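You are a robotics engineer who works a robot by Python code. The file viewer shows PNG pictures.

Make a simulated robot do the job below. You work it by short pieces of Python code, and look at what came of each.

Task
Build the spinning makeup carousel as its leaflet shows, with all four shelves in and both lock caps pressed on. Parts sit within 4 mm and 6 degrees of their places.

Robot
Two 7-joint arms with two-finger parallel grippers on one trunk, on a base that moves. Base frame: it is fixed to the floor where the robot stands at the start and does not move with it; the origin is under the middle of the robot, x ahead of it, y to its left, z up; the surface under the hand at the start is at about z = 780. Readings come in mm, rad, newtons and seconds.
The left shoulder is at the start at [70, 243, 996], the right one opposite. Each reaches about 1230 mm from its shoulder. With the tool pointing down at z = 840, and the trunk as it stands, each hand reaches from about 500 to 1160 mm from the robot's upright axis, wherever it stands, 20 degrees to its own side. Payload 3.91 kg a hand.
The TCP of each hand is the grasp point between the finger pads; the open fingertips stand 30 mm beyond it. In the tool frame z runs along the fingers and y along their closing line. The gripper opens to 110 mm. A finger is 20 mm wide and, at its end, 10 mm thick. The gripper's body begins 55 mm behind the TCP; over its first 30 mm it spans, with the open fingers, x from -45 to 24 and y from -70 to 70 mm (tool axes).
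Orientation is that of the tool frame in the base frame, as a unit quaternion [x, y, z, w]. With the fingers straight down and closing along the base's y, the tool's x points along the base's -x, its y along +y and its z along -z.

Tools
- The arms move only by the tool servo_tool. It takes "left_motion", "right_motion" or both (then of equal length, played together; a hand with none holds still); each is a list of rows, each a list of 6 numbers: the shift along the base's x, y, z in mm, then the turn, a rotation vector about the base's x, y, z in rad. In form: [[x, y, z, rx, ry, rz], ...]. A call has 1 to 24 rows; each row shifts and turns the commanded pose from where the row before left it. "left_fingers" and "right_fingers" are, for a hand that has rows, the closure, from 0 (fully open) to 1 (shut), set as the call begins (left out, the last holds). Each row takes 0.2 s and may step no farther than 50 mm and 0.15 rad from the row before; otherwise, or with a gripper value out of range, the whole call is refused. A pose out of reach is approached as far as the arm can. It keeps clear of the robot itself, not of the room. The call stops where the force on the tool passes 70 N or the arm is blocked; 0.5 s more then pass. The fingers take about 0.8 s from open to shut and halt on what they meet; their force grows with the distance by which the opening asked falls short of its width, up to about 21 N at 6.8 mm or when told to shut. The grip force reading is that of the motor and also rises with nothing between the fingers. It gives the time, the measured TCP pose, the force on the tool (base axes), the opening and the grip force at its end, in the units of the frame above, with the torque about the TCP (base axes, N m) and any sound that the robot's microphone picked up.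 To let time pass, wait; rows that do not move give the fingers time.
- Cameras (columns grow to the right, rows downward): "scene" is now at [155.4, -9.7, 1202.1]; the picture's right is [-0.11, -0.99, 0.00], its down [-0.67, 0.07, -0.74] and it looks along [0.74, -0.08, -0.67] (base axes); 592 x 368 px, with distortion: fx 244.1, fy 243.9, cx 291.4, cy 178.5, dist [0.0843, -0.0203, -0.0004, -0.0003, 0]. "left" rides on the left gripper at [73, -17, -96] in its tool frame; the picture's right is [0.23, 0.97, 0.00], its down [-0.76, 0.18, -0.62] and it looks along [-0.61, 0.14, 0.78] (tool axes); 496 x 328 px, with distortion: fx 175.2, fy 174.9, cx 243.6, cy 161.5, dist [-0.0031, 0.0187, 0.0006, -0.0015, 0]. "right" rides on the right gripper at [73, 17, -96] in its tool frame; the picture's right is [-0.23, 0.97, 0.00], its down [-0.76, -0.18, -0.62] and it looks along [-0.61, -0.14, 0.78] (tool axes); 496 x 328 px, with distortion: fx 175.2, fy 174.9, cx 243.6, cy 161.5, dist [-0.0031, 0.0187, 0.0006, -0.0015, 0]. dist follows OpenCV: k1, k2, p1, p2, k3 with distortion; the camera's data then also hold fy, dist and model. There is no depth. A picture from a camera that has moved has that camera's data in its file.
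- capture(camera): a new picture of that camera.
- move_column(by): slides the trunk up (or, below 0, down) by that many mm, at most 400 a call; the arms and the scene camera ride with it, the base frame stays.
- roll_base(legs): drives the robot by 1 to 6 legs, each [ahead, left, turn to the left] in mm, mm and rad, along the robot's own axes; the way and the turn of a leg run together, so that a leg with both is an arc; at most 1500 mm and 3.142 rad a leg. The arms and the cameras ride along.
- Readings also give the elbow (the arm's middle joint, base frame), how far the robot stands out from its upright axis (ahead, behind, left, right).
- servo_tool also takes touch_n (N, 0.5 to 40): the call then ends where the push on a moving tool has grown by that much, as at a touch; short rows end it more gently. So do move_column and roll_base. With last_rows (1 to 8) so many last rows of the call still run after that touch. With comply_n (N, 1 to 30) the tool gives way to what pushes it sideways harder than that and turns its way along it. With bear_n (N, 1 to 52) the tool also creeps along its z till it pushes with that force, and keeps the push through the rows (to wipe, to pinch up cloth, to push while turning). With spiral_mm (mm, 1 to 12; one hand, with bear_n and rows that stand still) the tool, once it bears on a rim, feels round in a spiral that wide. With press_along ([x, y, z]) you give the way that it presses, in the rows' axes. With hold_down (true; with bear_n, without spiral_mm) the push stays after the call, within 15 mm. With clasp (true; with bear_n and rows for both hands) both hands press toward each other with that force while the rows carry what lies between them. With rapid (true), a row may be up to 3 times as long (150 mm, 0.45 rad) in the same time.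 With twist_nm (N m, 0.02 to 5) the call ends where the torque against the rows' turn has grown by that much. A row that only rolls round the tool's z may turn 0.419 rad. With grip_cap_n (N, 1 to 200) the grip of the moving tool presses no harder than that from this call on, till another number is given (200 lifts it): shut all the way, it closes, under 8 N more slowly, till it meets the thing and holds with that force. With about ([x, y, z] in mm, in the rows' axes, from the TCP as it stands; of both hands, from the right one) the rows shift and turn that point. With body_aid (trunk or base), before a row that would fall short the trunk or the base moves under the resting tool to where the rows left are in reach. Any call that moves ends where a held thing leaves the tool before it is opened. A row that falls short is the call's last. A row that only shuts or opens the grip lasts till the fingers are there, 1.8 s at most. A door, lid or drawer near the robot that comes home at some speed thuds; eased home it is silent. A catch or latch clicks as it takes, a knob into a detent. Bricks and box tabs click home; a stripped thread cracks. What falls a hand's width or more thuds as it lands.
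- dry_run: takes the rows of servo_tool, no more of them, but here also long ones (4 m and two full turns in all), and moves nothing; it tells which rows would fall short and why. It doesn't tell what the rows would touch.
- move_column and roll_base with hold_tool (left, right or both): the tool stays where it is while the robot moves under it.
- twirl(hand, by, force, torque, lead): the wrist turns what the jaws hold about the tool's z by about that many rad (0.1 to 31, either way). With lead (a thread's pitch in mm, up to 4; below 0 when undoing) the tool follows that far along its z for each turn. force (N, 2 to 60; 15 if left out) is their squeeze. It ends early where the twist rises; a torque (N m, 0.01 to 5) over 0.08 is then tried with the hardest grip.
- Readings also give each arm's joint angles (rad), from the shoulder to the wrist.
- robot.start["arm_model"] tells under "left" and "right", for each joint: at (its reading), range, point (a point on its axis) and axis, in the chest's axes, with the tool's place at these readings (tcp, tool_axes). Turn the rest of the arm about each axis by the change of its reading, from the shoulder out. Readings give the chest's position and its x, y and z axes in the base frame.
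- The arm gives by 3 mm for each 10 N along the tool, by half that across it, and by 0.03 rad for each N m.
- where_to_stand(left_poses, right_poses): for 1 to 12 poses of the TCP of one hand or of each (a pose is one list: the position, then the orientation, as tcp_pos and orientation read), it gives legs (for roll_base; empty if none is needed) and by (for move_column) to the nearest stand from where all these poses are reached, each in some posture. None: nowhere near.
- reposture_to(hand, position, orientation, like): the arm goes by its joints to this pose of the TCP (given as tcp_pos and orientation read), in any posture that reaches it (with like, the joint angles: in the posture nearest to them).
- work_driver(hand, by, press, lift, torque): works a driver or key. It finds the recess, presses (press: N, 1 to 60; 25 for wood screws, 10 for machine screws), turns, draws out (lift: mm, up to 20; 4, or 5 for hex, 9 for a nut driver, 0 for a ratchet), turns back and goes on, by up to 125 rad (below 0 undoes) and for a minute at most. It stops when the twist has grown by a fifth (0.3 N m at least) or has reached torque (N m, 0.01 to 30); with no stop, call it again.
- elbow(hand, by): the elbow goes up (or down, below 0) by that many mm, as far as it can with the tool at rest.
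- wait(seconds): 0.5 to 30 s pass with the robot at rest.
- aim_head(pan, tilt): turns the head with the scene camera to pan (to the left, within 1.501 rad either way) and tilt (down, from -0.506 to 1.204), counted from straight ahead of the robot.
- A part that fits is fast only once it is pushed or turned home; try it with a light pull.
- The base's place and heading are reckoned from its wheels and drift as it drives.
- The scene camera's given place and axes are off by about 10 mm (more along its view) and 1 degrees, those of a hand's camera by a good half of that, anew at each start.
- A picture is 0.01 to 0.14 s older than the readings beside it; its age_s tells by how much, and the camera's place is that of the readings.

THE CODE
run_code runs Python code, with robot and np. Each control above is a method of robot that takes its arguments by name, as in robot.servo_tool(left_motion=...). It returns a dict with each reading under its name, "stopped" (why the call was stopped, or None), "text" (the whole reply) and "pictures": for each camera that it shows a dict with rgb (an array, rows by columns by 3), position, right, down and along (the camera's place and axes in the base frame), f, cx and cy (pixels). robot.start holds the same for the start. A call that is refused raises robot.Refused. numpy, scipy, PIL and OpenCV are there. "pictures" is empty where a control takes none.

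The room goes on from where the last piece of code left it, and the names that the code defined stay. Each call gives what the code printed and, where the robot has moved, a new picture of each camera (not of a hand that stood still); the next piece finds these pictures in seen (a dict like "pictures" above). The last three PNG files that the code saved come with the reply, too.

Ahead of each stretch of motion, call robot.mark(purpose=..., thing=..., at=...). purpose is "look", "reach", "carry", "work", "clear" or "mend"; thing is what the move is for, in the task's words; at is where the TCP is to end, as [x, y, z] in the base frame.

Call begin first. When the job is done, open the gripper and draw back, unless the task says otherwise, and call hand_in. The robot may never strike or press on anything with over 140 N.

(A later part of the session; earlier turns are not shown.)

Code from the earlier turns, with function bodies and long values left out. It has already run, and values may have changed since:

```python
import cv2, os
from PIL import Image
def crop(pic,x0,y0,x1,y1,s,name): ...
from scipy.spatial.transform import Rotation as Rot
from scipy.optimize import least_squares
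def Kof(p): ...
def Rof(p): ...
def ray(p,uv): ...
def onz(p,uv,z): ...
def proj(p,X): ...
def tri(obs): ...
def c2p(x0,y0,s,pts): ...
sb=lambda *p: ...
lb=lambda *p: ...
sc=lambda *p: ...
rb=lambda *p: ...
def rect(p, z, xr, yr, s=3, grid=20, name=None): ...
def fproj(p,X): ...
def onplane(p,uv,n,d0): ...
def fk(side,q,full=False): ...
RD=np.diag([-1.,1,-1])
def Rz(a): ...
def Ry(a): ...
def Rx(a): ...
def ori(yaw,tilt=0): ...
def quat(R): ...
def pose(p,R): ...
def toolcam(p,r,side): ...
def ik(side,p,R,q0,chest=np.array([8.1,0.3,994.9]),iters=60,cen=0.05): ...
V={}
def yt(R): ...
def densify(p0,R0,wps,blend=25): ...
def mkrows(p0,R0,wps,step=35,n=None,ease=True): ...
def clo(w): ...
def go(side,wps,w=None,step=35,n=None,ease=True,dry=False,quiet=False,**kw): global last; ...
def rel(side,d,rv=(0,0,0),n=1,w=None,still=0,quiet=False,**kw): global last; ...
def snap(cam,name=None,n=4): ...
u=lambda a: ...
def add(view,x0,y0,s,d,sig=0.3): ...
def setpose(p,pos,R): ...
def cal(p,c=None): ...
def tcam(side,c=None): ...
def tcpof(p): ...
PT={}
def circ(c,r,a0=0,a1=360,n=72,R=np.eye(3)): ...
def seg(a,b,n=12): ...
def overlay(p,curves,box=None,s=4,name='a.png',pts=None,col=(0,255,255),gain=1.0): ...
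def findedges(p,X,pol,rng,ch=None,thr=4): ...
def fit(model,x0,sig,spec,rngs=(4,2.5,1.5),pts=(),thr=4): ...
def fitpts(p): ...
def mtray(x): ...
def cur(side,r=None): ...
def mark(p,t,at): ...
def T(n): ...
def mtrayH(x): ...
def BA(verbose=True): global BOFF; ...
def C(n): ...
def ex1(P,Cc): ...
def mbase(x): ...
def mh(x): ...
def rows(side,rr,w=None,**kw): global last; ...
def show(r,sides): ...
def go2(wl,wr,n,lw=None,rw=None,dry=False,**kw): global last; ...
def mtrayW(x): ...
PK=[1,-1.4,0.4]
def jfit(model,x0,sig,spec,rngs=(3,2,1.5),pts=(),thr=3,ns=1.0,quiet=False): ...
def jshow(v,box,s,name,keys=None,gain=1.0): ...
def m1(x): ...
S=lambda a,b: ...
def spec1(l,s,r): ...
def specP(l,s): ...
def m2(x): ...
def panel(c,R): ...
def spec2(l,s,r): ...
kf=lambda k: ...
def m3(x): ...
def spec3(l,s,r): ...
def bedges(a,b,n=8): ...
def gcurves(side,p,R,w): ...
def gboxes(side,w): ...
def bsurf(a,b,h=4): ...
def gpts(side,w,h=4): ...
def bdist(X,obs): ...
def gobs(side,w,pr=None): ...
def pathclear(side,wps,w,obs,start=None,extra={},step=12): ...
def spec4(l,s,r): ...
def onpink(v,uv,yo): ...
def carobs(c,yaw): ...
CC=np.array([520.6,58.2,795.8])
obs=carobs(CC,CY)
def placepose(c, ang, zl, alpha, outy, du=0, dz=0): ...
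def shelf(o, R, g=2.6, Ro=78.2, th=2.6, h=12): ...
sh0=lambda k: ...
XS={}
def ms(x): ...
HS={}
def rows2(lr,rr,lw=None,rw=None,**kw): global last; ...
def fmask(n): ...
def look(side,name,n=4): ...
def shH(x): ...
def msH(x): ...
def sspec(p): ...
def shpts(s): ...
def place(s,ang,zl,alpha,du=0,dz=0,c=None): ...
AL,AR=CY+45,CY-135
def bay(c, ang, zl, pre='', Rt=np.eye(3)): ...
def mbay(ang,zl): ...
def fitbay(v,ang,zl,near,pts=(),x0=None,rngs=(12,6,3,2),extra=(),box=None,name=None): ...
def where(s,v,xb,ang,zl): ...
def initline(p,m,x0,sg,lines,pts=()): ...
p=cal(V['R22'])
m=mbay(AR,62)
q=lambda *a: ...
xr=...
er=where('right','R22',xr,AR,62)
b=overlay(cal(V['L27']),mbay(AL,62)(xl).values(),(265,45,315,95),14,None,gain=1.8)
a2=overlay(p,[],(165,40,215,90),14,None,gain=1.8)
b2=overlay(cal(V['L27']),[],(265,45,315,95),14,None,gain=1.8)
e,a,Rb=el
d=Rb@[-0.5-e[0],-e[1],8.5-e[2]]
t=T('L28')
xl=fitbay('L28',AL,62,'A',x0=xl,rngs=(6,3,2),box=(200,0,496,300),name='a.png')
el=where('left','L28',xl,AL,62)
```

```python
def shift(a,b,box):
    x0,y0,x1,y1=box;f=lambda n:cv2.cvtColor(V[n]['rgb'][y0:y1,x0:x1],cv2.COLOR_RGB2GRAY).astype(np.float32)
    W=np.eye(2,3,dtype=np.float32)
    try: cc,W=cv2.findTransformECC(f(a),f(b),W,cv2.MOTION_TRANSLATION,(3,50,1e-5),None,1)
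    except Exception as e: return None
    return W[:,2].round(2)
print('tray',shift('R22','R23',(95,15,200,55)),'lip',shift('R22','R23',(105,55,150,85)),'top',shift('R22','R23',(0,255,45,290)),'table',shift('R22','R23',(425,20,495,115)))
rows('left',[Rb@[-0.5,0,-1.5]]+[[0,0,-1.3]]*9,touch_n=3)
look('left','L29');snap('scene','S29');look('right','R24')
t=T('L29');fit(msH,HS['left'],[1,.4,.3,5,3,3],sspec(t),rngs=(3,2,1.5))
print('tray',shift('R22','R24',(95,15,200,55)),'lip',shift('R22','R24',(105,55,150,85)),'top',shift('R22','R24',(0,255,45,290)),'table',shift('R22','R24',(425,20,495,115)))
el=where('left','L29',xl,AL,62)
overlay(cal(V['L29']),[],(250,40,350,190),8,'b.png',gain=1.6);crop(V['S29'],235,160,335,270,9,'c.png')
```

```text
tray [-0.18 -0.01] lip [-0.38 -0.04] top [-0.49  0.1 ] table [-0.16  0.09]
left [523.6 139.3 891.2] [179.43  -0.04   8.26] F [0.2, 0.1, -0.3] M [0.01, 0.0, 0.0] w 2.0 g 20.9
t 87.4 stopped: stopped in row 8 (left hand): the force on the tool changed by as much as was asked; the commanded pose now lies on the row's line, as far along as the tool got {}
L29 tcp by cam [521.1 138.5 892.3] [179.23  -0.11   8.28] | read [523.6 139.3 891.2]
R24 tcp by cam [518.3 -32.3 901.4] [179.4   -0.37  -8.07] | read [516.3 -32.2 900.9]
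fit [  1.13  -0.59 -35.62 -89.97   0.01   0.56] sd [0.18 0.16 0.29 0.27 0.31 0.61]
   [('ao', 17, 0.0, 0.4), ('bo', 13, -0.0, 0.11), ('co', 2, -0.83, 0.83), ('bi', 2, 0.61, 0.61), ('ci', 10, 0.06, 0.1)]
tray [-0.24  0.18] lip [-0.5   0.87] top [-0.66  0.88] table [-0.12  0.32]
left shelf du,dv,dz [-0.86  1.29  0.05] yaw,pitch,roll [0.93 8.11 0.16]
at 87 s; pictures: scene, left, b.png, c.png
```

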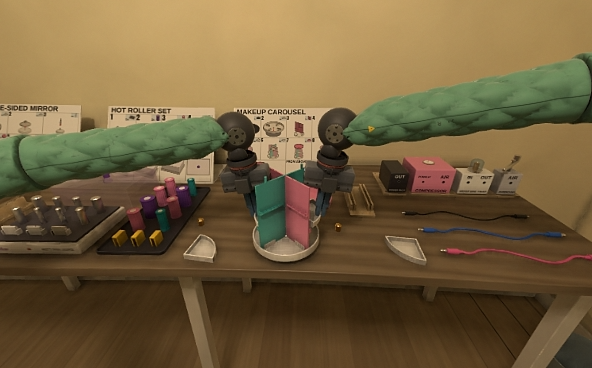

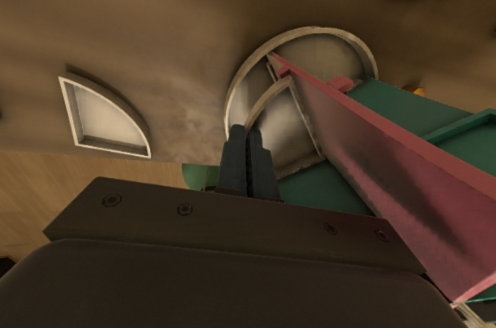

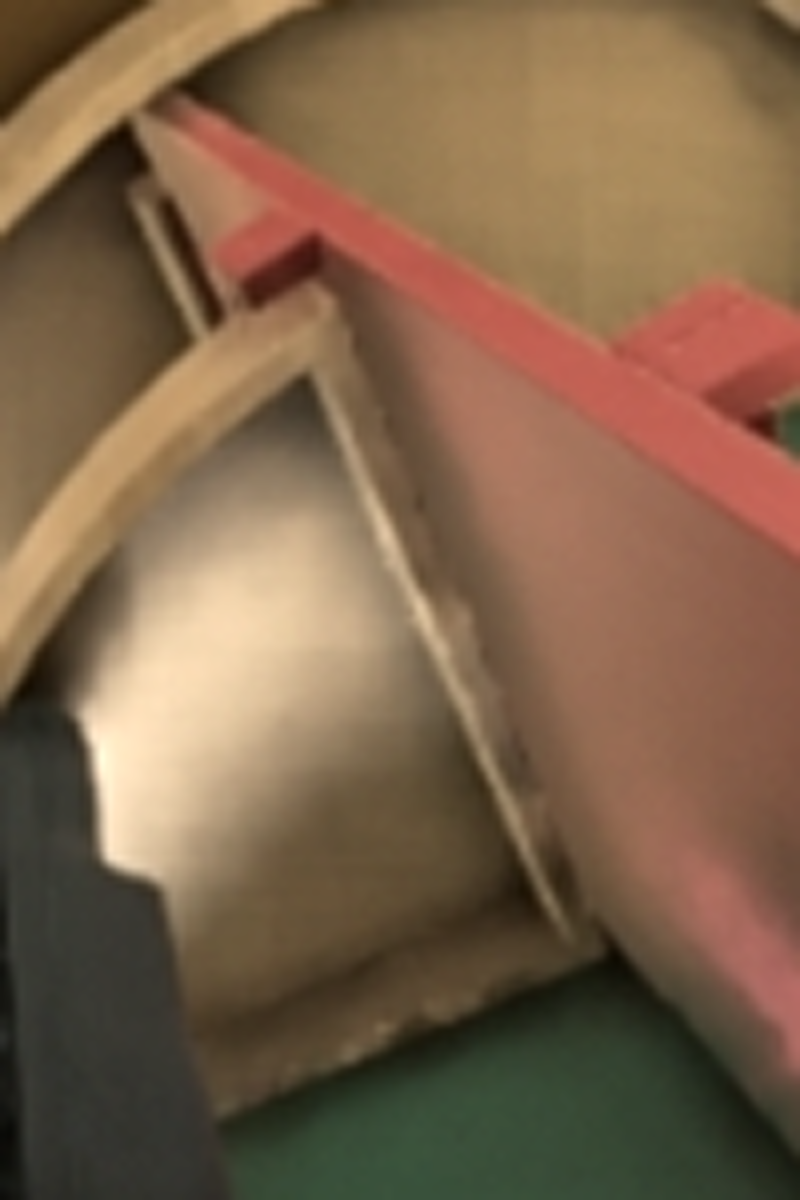

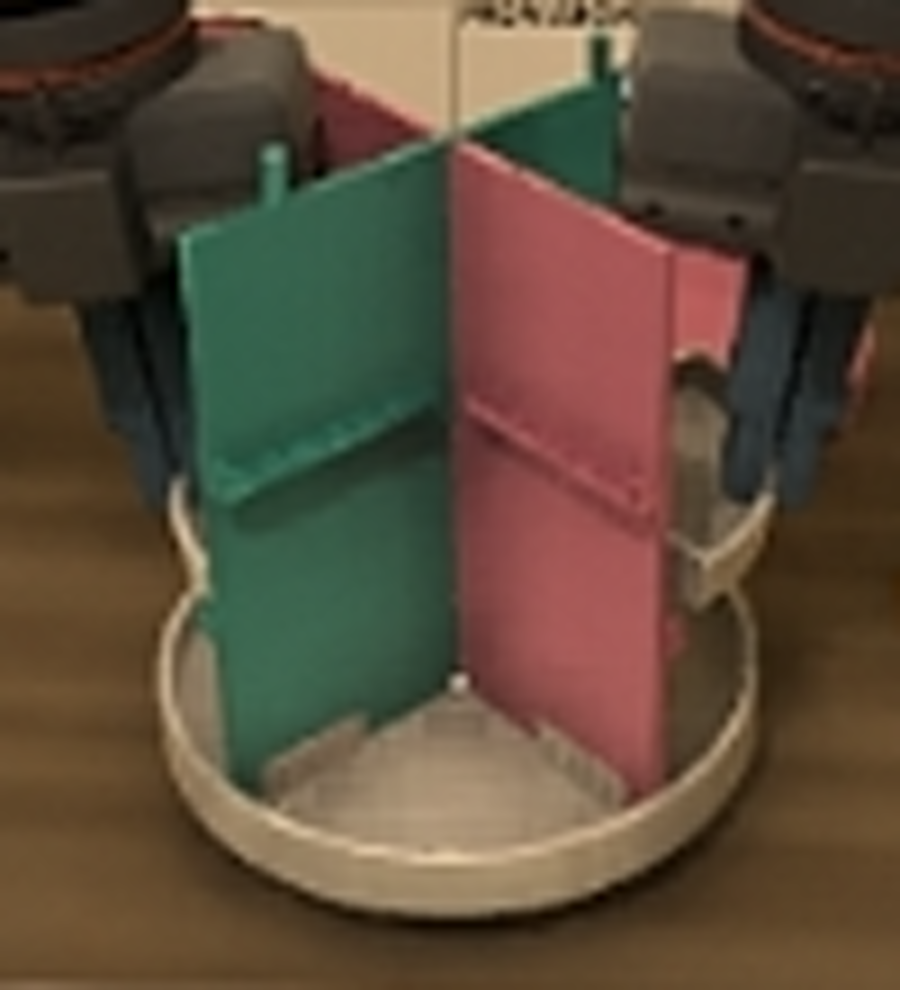

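```python
mark('clear','lower shelf',cur('left')[0]+[0,2,16])
rel('left',[0,0,0],w=14)
look('left','L30')
rows('left',[Rb@[0.4,0,4],Rb@[0.8,0,8],Rb@[0.6,0,5]])
look('left','L31');snap('scene','S30');look('right','R25')
def mshW(x):
    R=Rz(x[3])@Ry(x[4])@Rx(x[5]);return shelf(x[:3],R,2.6,78.6,2.8)
x0=np.r_[xl[:2],xl[2]+62,AL+xl[3],0,0];p=cal(V['L31'])
a=overlay(cal(V['L30']),[],(220,40,350,190),5,None,gain=1.6);b=overlay(p,[c for k,c in mshW(x0).items() if k[1]=='o'],(220,40,350,190),5,None,gain=1.6)
Image.fromarray(np.hstack([a,b])).save('b.png');crop(V['S30'],235,160,335,270,9,'c.png')
```

```text
left [523.5 139.  890.7] [179.42   0.07   8.26] F [0.0, 0.9, -0.4] M [0.0, -0.01, -0.04] w 14.0 g 0.1
t 88.2 stopped: None {'left_mean force': [0.15, 0.13, 0.22], 'right_mean force': [0.02, -0.25, -0.19]}
L30 tcp by cam [521.6 138.3 891.3] [179.23  -0.06   8.32] | read [523.5 139.  890.7]
left [522.5 141.2 910.5] [179.42   0.07   8.26] F [-1.1, -0.3, -0.3] M [0.02, 0.01, 0.03] w 14.0 g 0.1
t 89.3 stopped: None {}
L31 tcp by cam [520.7 140.6 909.3] [179.25   0.01   8.2 ] | read [522.5 141.2 910.5]
R25 tcp by cam [518.2 -32.3 901.4] [179.4   -0.39  -8.07] | read [516.1 -32.2 901.1]
at 89 s; pictures: scene, left, b.png, c.png
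```

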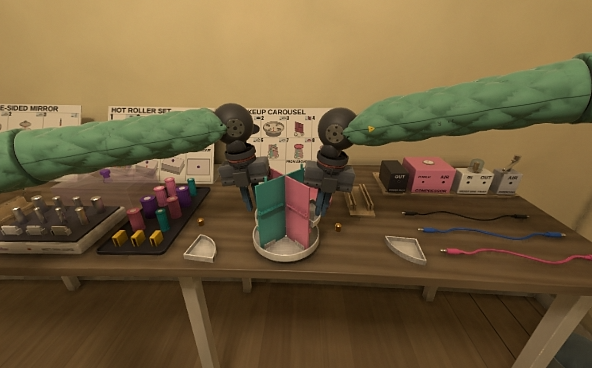

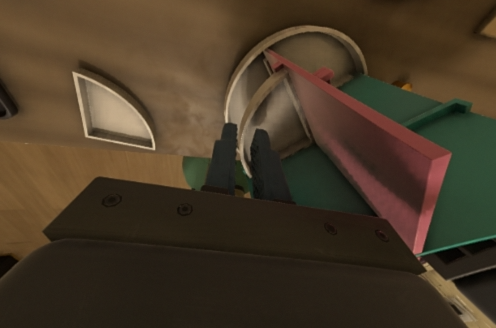

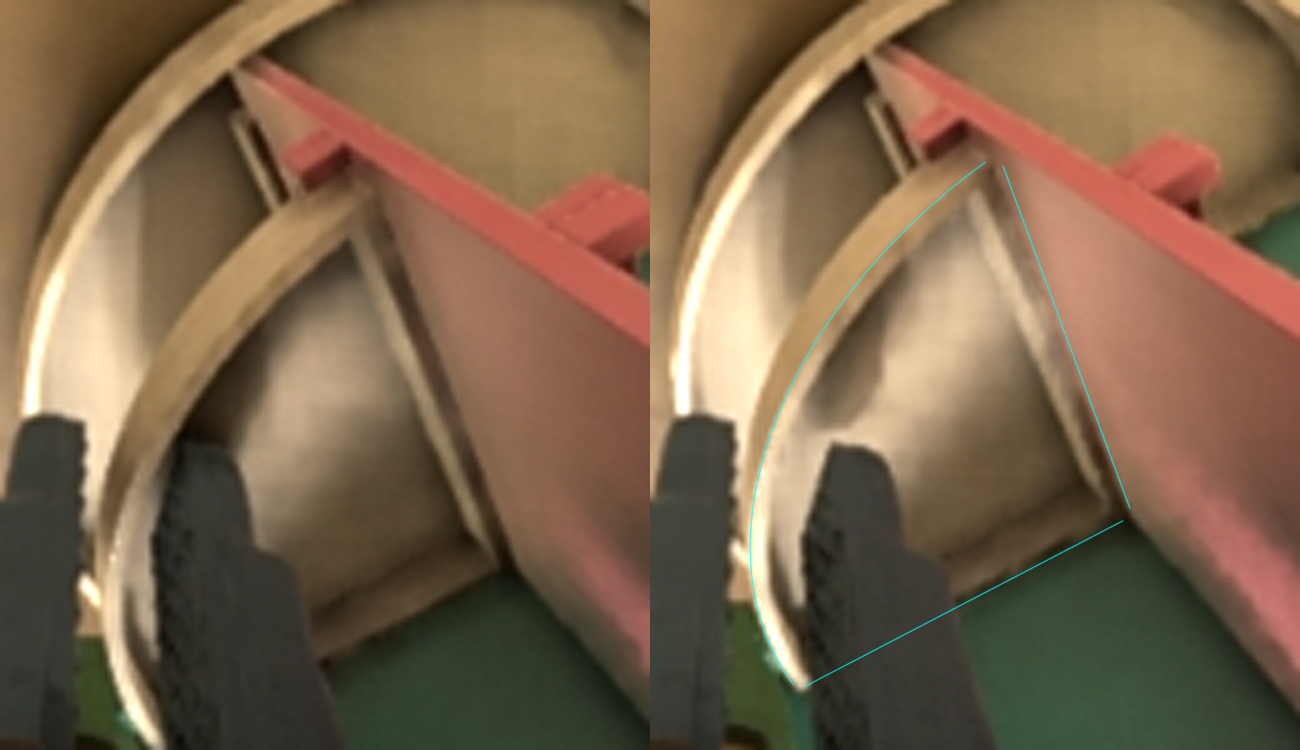

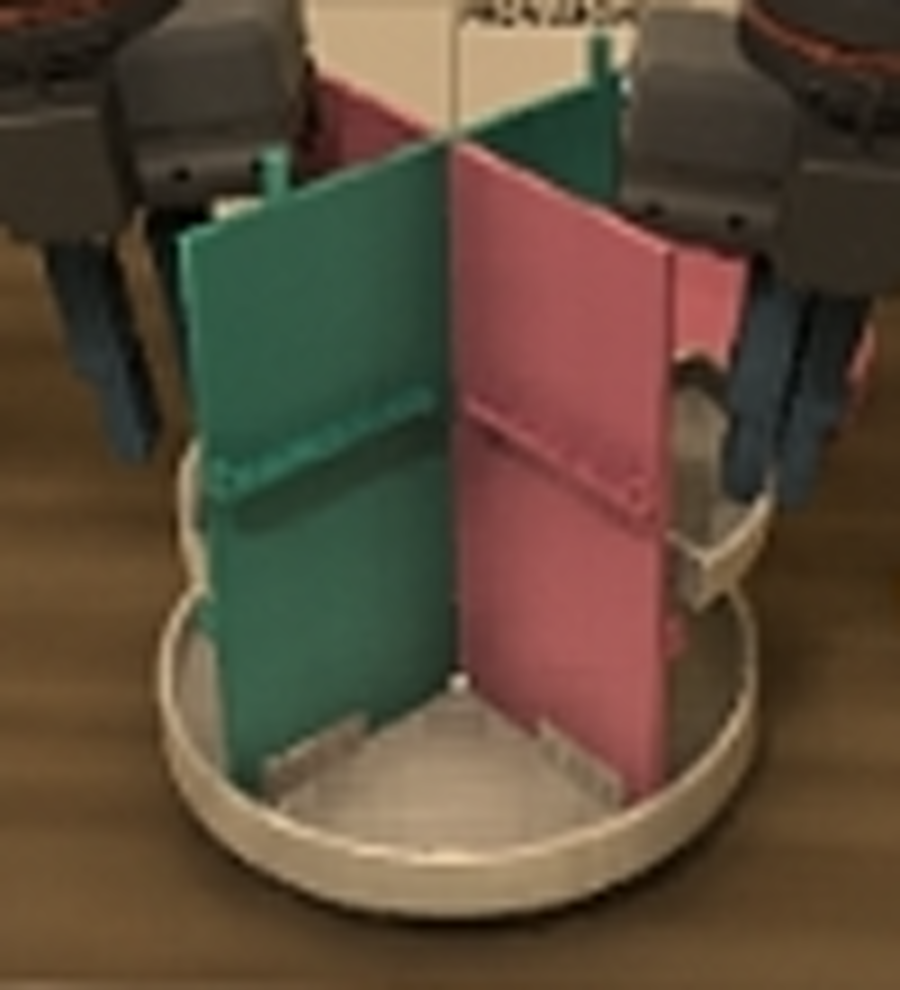

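```python
e,a,Rb=er
d=Rb@[-0.5-e[0],2.4,8.5-e[2]]
mark('carry','second lower shelf',cur('right')[0]+d-[0,0,8])
rows('right',[d*0.4,d*0.4,d*0.2,[0,0,0],[0,0,0]])
look('right','R26');snap('scene','S31');look('left','L32')
print('tray',shift('L31','L32',(250,20,370,50)),'lip',shift('L31','L32',(440,90,480,125)),'top',shift('L31','L32',(420,140,460,180)),'table',shift('L31','L32',(60,60,170,160)))
p=cal(V['R26']);m=mbay(AR,62)
xr2=fit(m,xr,[2,2,1,.5,.1,.1],[(p,'rimB',-1),(p,'rimiB',1),(p,'Bendo',0,PK),(p,'cor',0,PK,S(22,36))],rngs=(4,3,2))
overlay(p,m(xr2).values(),(0,0,296,300),4,'a.png',fitpts(p),gain=1.3)
er=where('right','R26',xr2,AR,62)
overlay(p,[],(130,40,240,190),8,'b.png',gain=1.6);crop(V['S31'],235,160,335,270,9,'c.png')
```

```text
right [517.5 -23.9 899.1] [179.52  -0.31  -8.03] F [-0.4, 0.0, 0.2] M [-0.02, -0.01, 0.0] w 1.7 g 21.4
t 90.3 stopped: None {'left_mean force': [0.23, 0.04, -0.23], 'right_mean force': [0.16, 0.02, -0.11]}
R26 tcp by cam [520.3 -23.5 898.3] [179.35  -0.46  -8.05] | read [517.5 -23.9 899.1]
L32 tcp by cam [520.6 140.6 909.3] [179.26   0.02   8.2 ] | read [522.4 141.1 910.5]
tray [-0.04 -0.16] lip [-0.08 -0.22] top [-0.32 -0.04] table [-0.16 -0.11]
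fit [522.51  60.64 793.17   0.61  -0.13   0.53] sd [0.09 0.21 0.44 0.11 0.03 0.1 ]
   [('rimB', 20, 0.0, 0.17), ('rimiB', 30, 0.04, 0.08), ('Bendo', 35, -0.01, 0.11), ('cor', 1, -1.31, 1.31)]
right shelf du,dv,dz [ 2.01 -1.39 11.39] yaw,pitch,roll [-0.19  8.08  0.31]
at 90 s; pictures: scene, right, a.png, b.png, c.png
```

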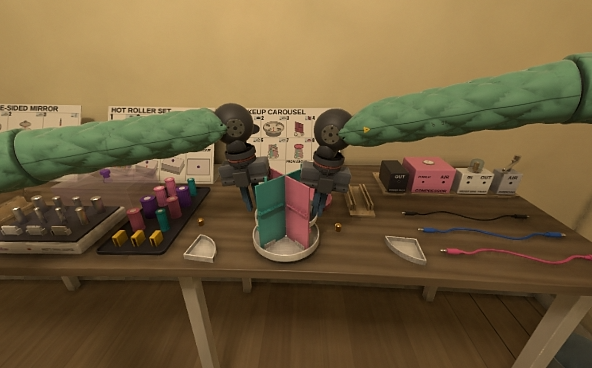

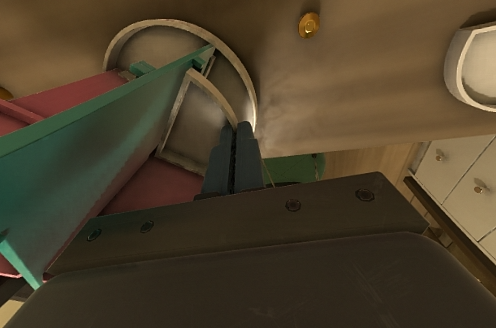

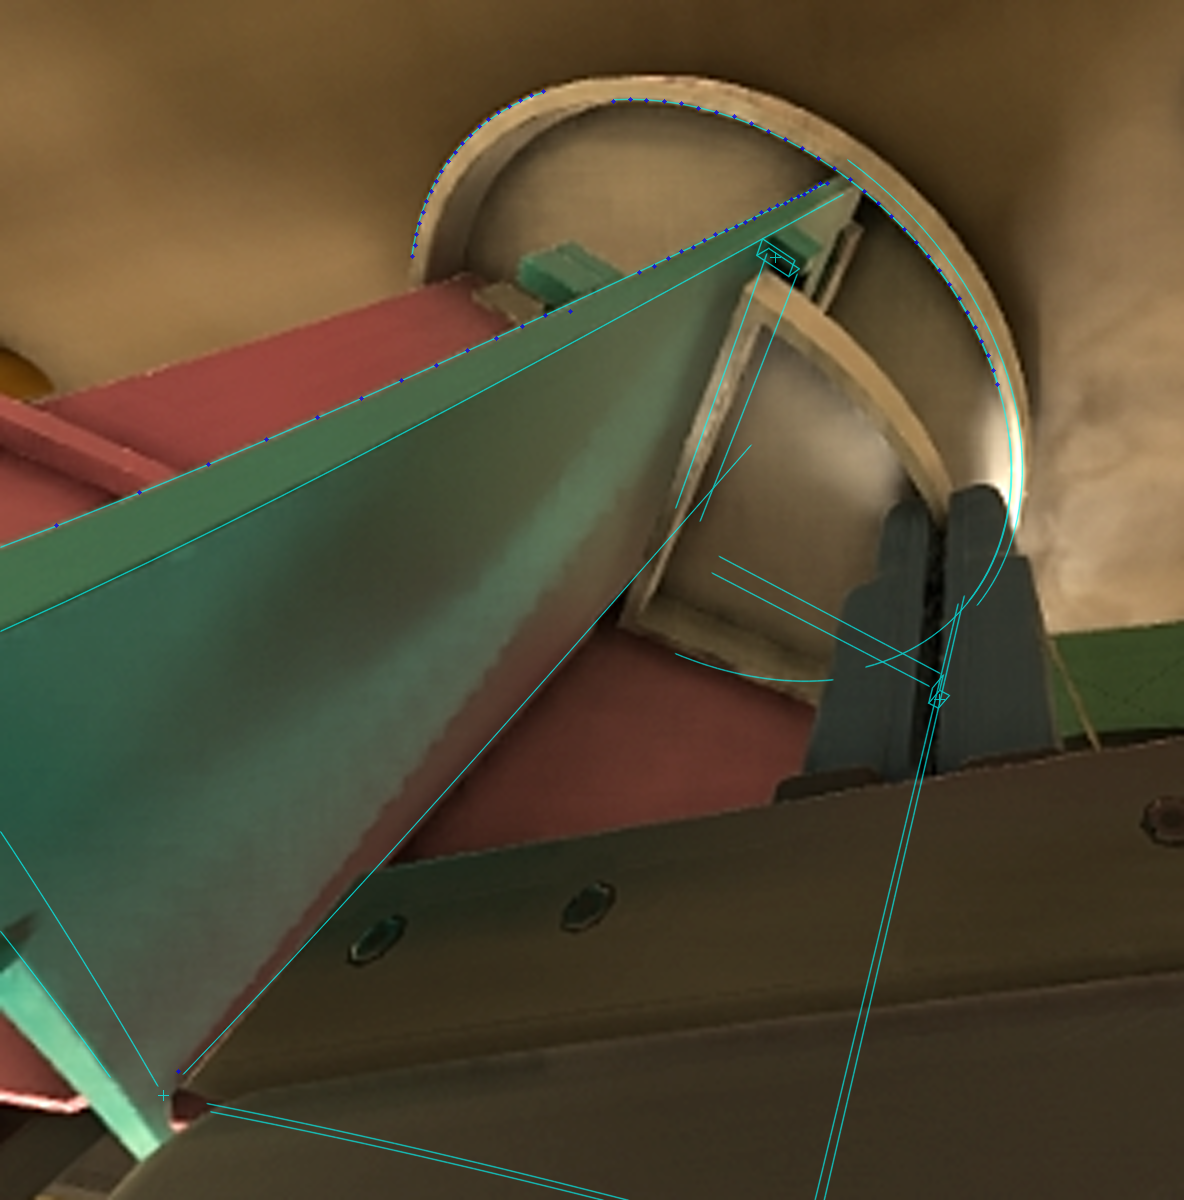

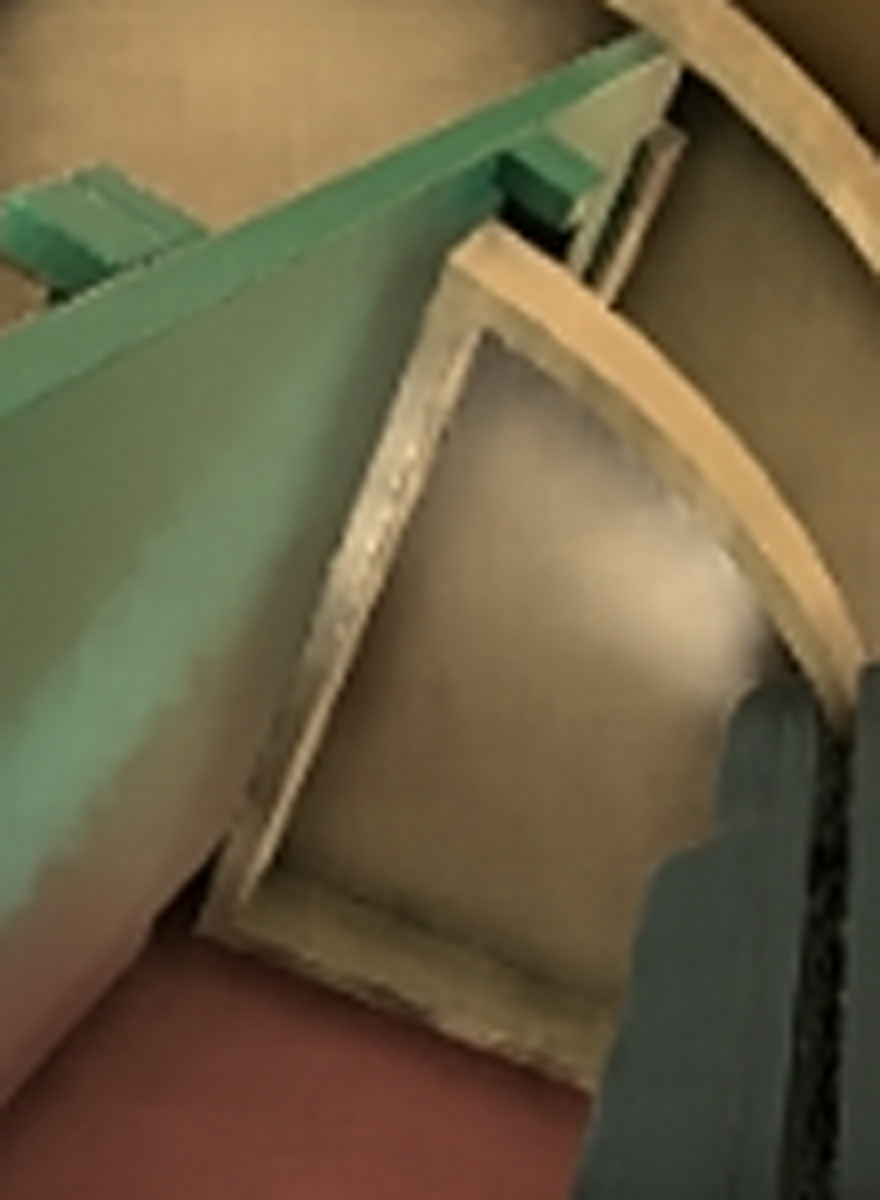

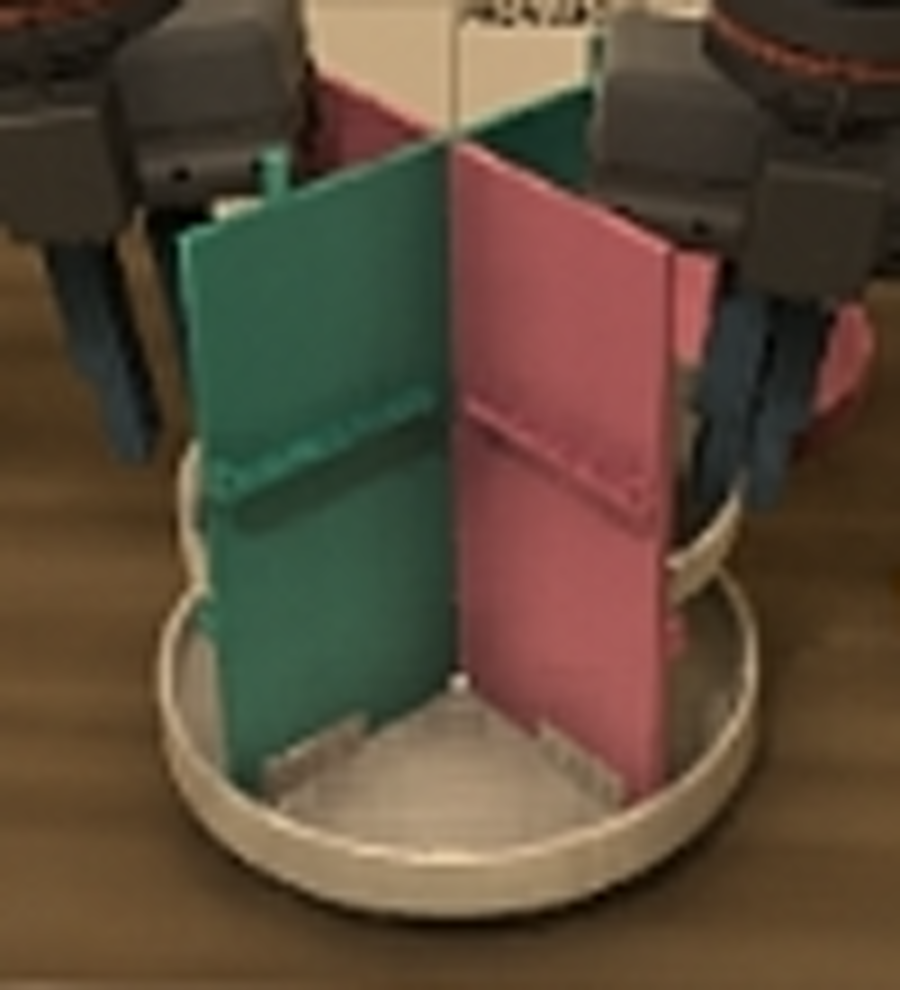

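```python
rows('right',[Rb@[-1.2,0.5,-1.5]]+[[0,0,-1.3]]*10,touch_n=3)
look('right','R27');snap('scene','S32');look('left','L33')
print('tray',shift('L31','L33',(250,20,370,50)),'lip',shift('L31','L33',(440,90,480,125)),'top',shift('L31','L33',(420,140,460,180)),'table',shift('L31','L33',(60,60,170,160)))
where('right','R27',xr,AR,62)
overlay(cal(V['R27']),[],(130,40,240,190),8,'b.png',gain=1.6);crop(V['S32'],235,160,335,270,9,'c.png')
```

```text
right [519.1 -22.  891. ] [179.52  -0.31  -8.03] F [-1.0, -0.1, -1.4] M [-0.03, -0.01, -0.05] w 1.7 g 20.6
t 92.6 stopped: stopped in row 9 (right hand): the force on the tool changed by as much as was asked; the commanded pose now lies on the row's line, as far along as the tool got {}
R27 tcp by cam [520.3 -22.  891.1] [179.38  -0.46  -7.93] | read [519.1 -22.  891. ]
L33 tcp by cam [520.7 140.6 909.3] [179.26   0.03   8.2 ] | read [522.5 141.2 910.3]
tray [0.05 0.03] lip [ 0.2 -0.1] top [-1.7   1.44] table [-0.13  0.11]
right shelf du,dv,dz [-1.38 -1.3   0.65] yaw,pitch,roll [-1.21  7.96  0.3 ]
at 93 s; pictures: scene, right, b.png, c.png
```

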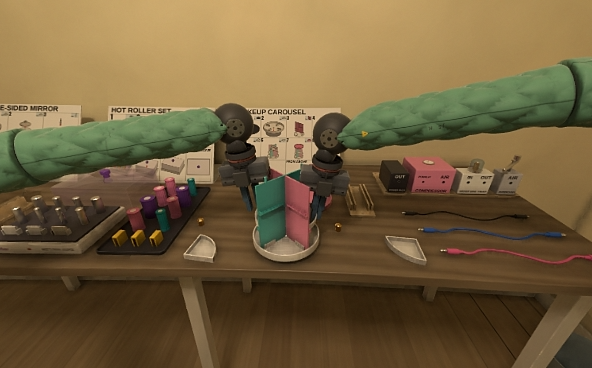

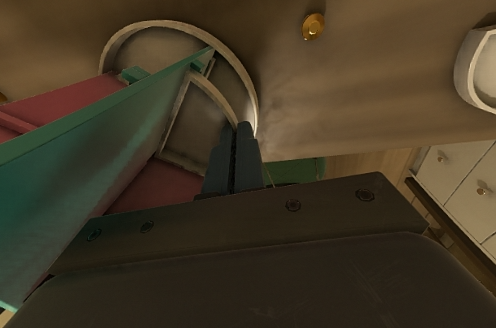

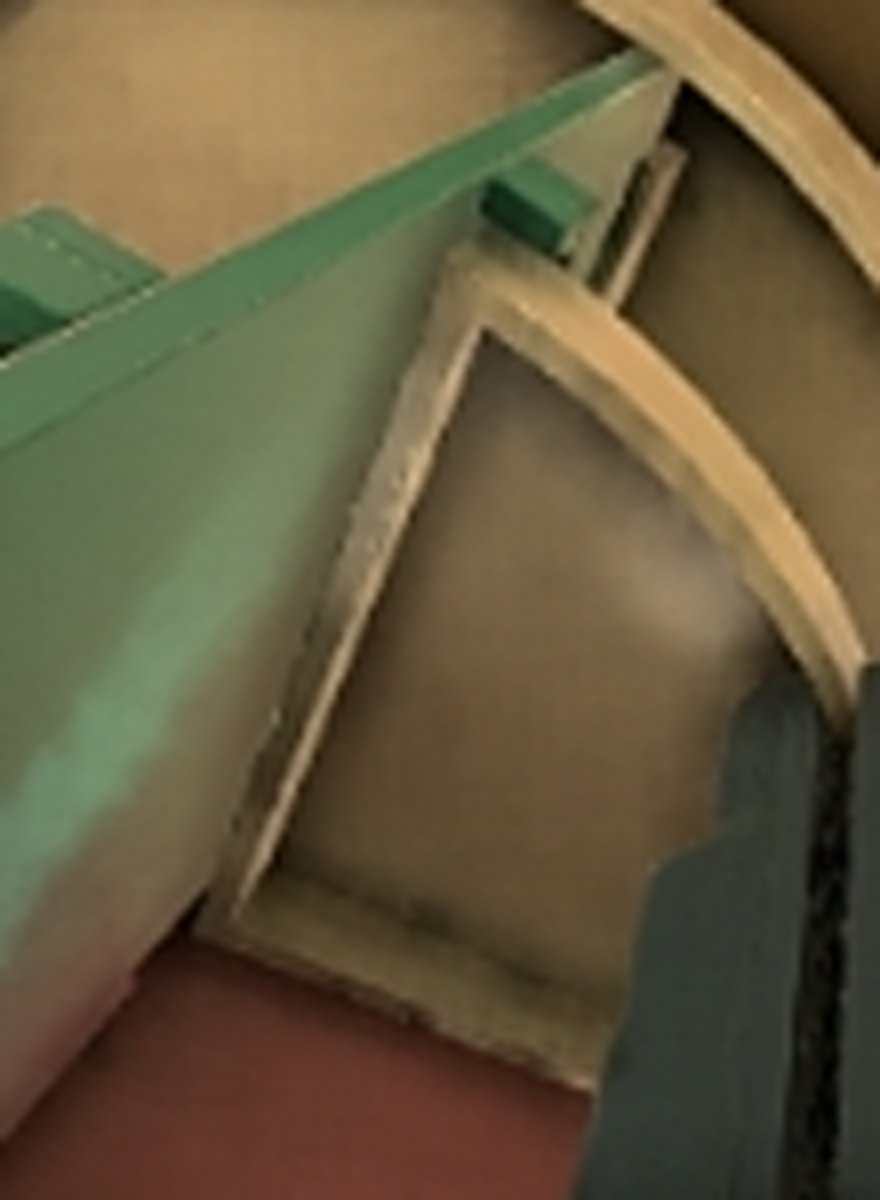

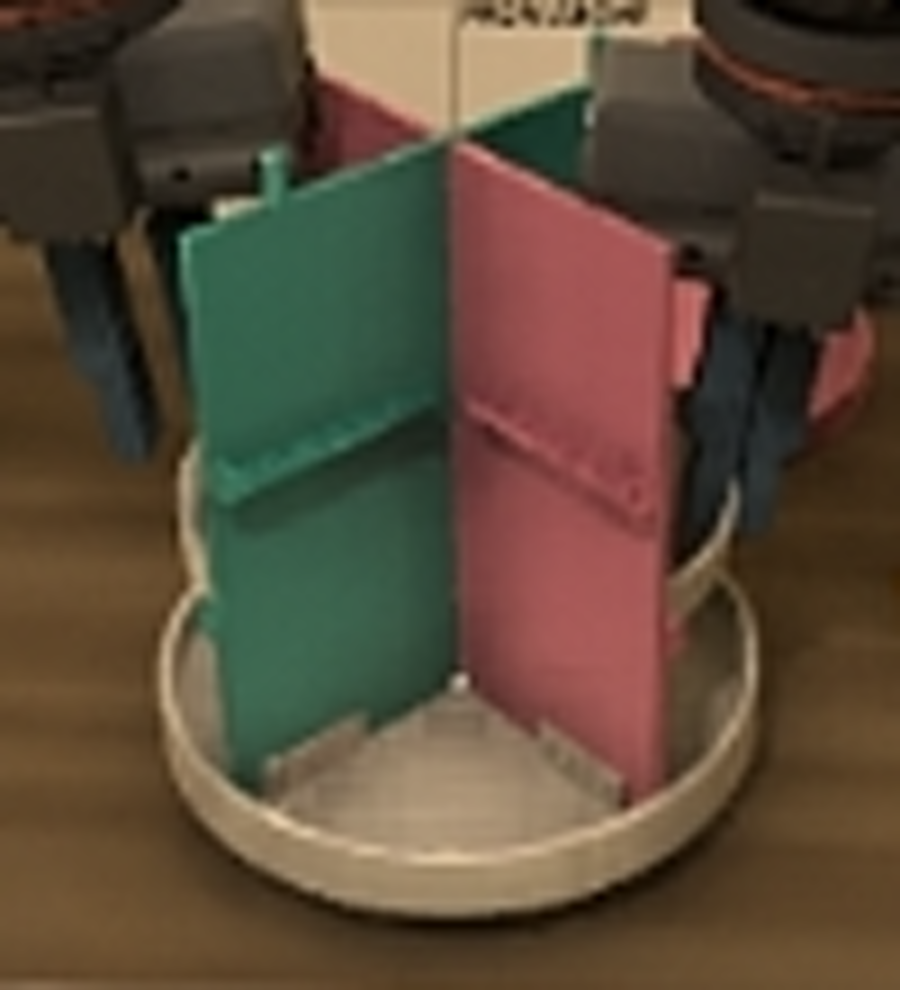

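```python
mark('clear','second lower shelf',cur('right')[0]+[0,-2,17])
rel('right',[0,0,-0.5],w=14)
rows('right',[Rb@[0.4,0,4],Rb@[0.8,0,8],Rb@[0.6,0,5]])
look('right','R28');snap('scene','S33')
x0=np.r_[xr[:2],xr[2]+62,AR+0.3,0,0];p=cal(V['R28'])
a=overlay(p,[],(130,40,270,200),5,None,gain=1.6);b=overlay(p,[c for k,c in mshW(x0).items() if k[1]=='o'],(130,40,270,200),5,None,gain=1.6)
Image.fromarray(np.hstack([a,b])).save('b.png')
def shfromPT(k,a,b):
    ap=PT['sh%s_apex'%k];d=(PT[a]+PT[b])/2-ap;an=np.degrees(np.arctan2(d[1],d[0]));return np.r_[(ap-3.5*u(an))[:2],780.8,an]
XS['A']=shfromPT('A','shA_far','shA_2');XS['D']=shfromPT('D','shD_1','shD_2');print(XS['A'],XS['D'])
gA=np.r_[XS['A'][:2],817]+77*u(XS['A'][3]);gD=np.r_[XS['D'][:2],817]+77*u(XS['D'][3])
for i,an in enumerate((AL,AR)): obs['sh%d'%i]=(CC,Rz(an),(0,-25,62),(79,25,74));obs['shb%d'%i]=(CC,Rz(an),(0,-52,62),(66,52,74))
pl=cur('left')[0];pr=cur('right')[0]
wl=[(pl+[0,45,6],None),(gA+[0,0,62],ori(XS['A'][3]-90)),(gA+[0,0,42],None)];wr=[(pr+[0,-45,6],None),(gD+[0,0,62],ori(XS['D'][3]+90)),(gD+[0,0,42],None)]
pathclear('left',wl,20,obs,step=20);pathclear('right',wr,20,obs,step=20);go2(wl,wr,12,dry=True)
```

```text
right [518.6 -22.6 889.3] [179.52  -0.31  -8.03] F [0.1, 0.1, 0.6] M [-0.02, 0.0, 0.01] w 13.7 g 0.1
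t 93.5 stopped: None {}
right [518.9 -24.  907.6] [179.52  -0.31  -8.03] F [0.0, 0.5, 1.1] M [0.0, -0.02, 0.01] w 13.7 g 0.1
t 94.6 stopped: None {}
R28 tcp by cam [519.8 -24.  906. ] [179.39  -0.32  -7.96] | read [518.9 -24.  907.6]
[444.493 306.658 780.8   -53.142] [ 530.379 -285.129  780.8    127.74 ]
clear [6.2, 12.9, 23.4, 30.8, 34.0, 38.0, 42.5, 47.4, 52.7, 57.1, 61.0, 65.1, 69.4, 73.9, 78.3, 65.2] (6.2, 'pan1', 'rail')
clear [5.8, 9.4, 21.5, 34.6, 46.7, 59.5, 72.7, 86.1, 97.5, 107.4, 117.6, 128.5, 138.9, 149.7, 161.0, 154.6] (5.8, 'sh1', 'f2')
every row is in reach
at 95 s; pictures: scene, right, b.png
```

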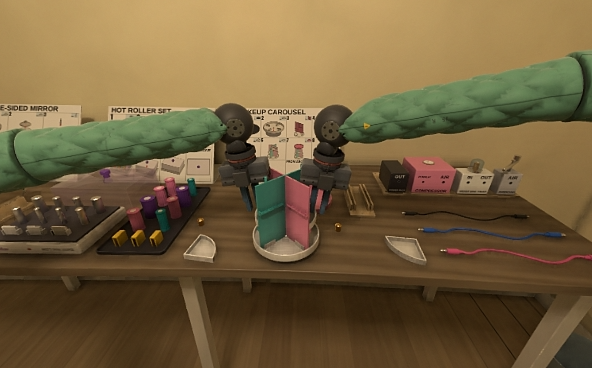

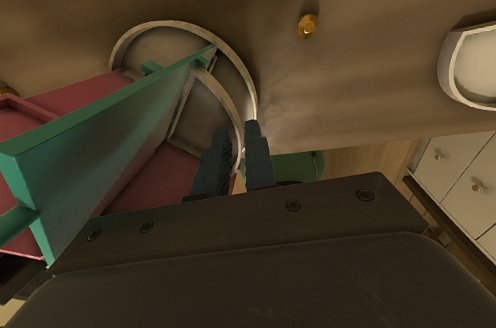

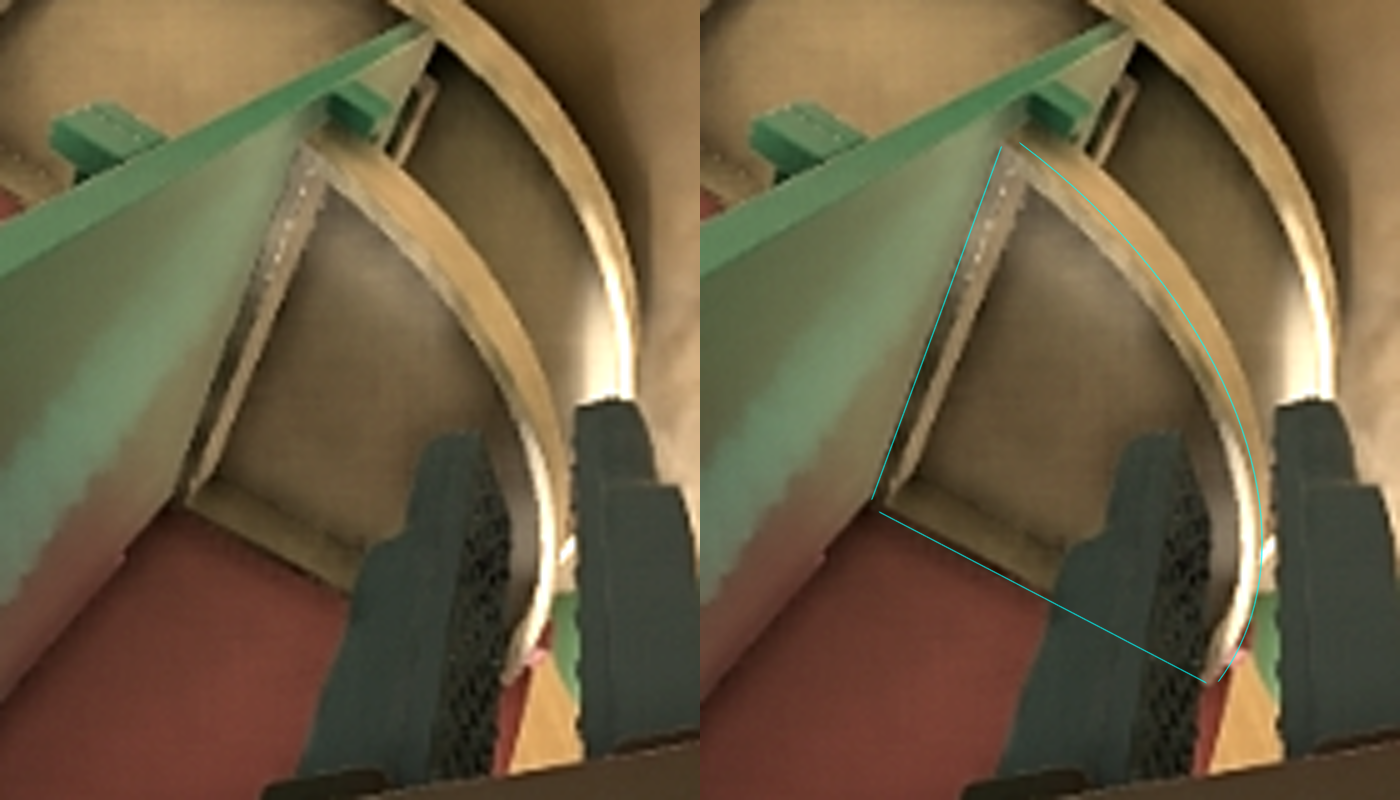

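```python
wl[0]=(pl+[0,45,10],None);wr[0]=(pr+[0,-45,10],None)
mark('reach','two upper shelves',gA)
go2(wl,wr,13,lw=19,rw=19)
look('left','L34');look('right','R29');snap('scene','S34')
for k,v,s in(('A','L34','left'),('D','R29','right')):
    p=cal(V[v]);XS[k]=fit(ms,XS[k],[5,5,1,5],sspec(p),rngs=(5,3,2,1.5));overlay(p,[c for q_,c in ms(XS[k]).items() if q_[1]!='m'],(0,0,496,220),3,s+'.png',fitpts(p))
crop(V['S34'],235,160,335,270,9,'c.png')
```

```text
left [493.3 244.5 858.9] [-143.17    0.07   -0.14] F [0.4, 0.2, -0.4] M [0.0, -0.02, 0.03] w 19.1 g 0.0
right [ 481.8 -224.9  859.7] [-142.19   -0.04   -0.11] F [-0.2, 0.0, -0.1] M [-0.01, 0.02, 0.03] w 18.8 g 0.0
t 98.2 stopped: None {}
L34 tcp by cam [491.1 243.2 859.3] [-143.21    0.01   -0.08] | read [493.3 244.5 858.9]
R29 tcp by cam [ 482.8 -224.6  859.6] [-142.25   -0.19   -0.01] | read [ 481.8 -224.9  859.7]
fit [442.42 306.66 780.91 -53.44] sd [0.09 0.08 0.2  0.09]
   [('ao', 19, 0.01, 0.01), ('bo', 24, 0.0, 0.1), ('co', 26, -0.09, 0.1), ('bi', 24, -0.0, 0.2), ('ci', 20, 0.31, 0.31)]
fit [ 532.21 -283.03  781.46  128.79] sd [0.12 0.07 0.17 0.12]
   [('ao', 21, -0.08, 0.31), ('bo', 19, -0.01, 0.11), ('co', 27, -0.1, 0.1), ('bi', 18, 0.09, 0.1), ('ci', 26, 0.0, 0.1)]
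at 98 s; pictures: scene, right, left, left.png, right.png, c.png
```

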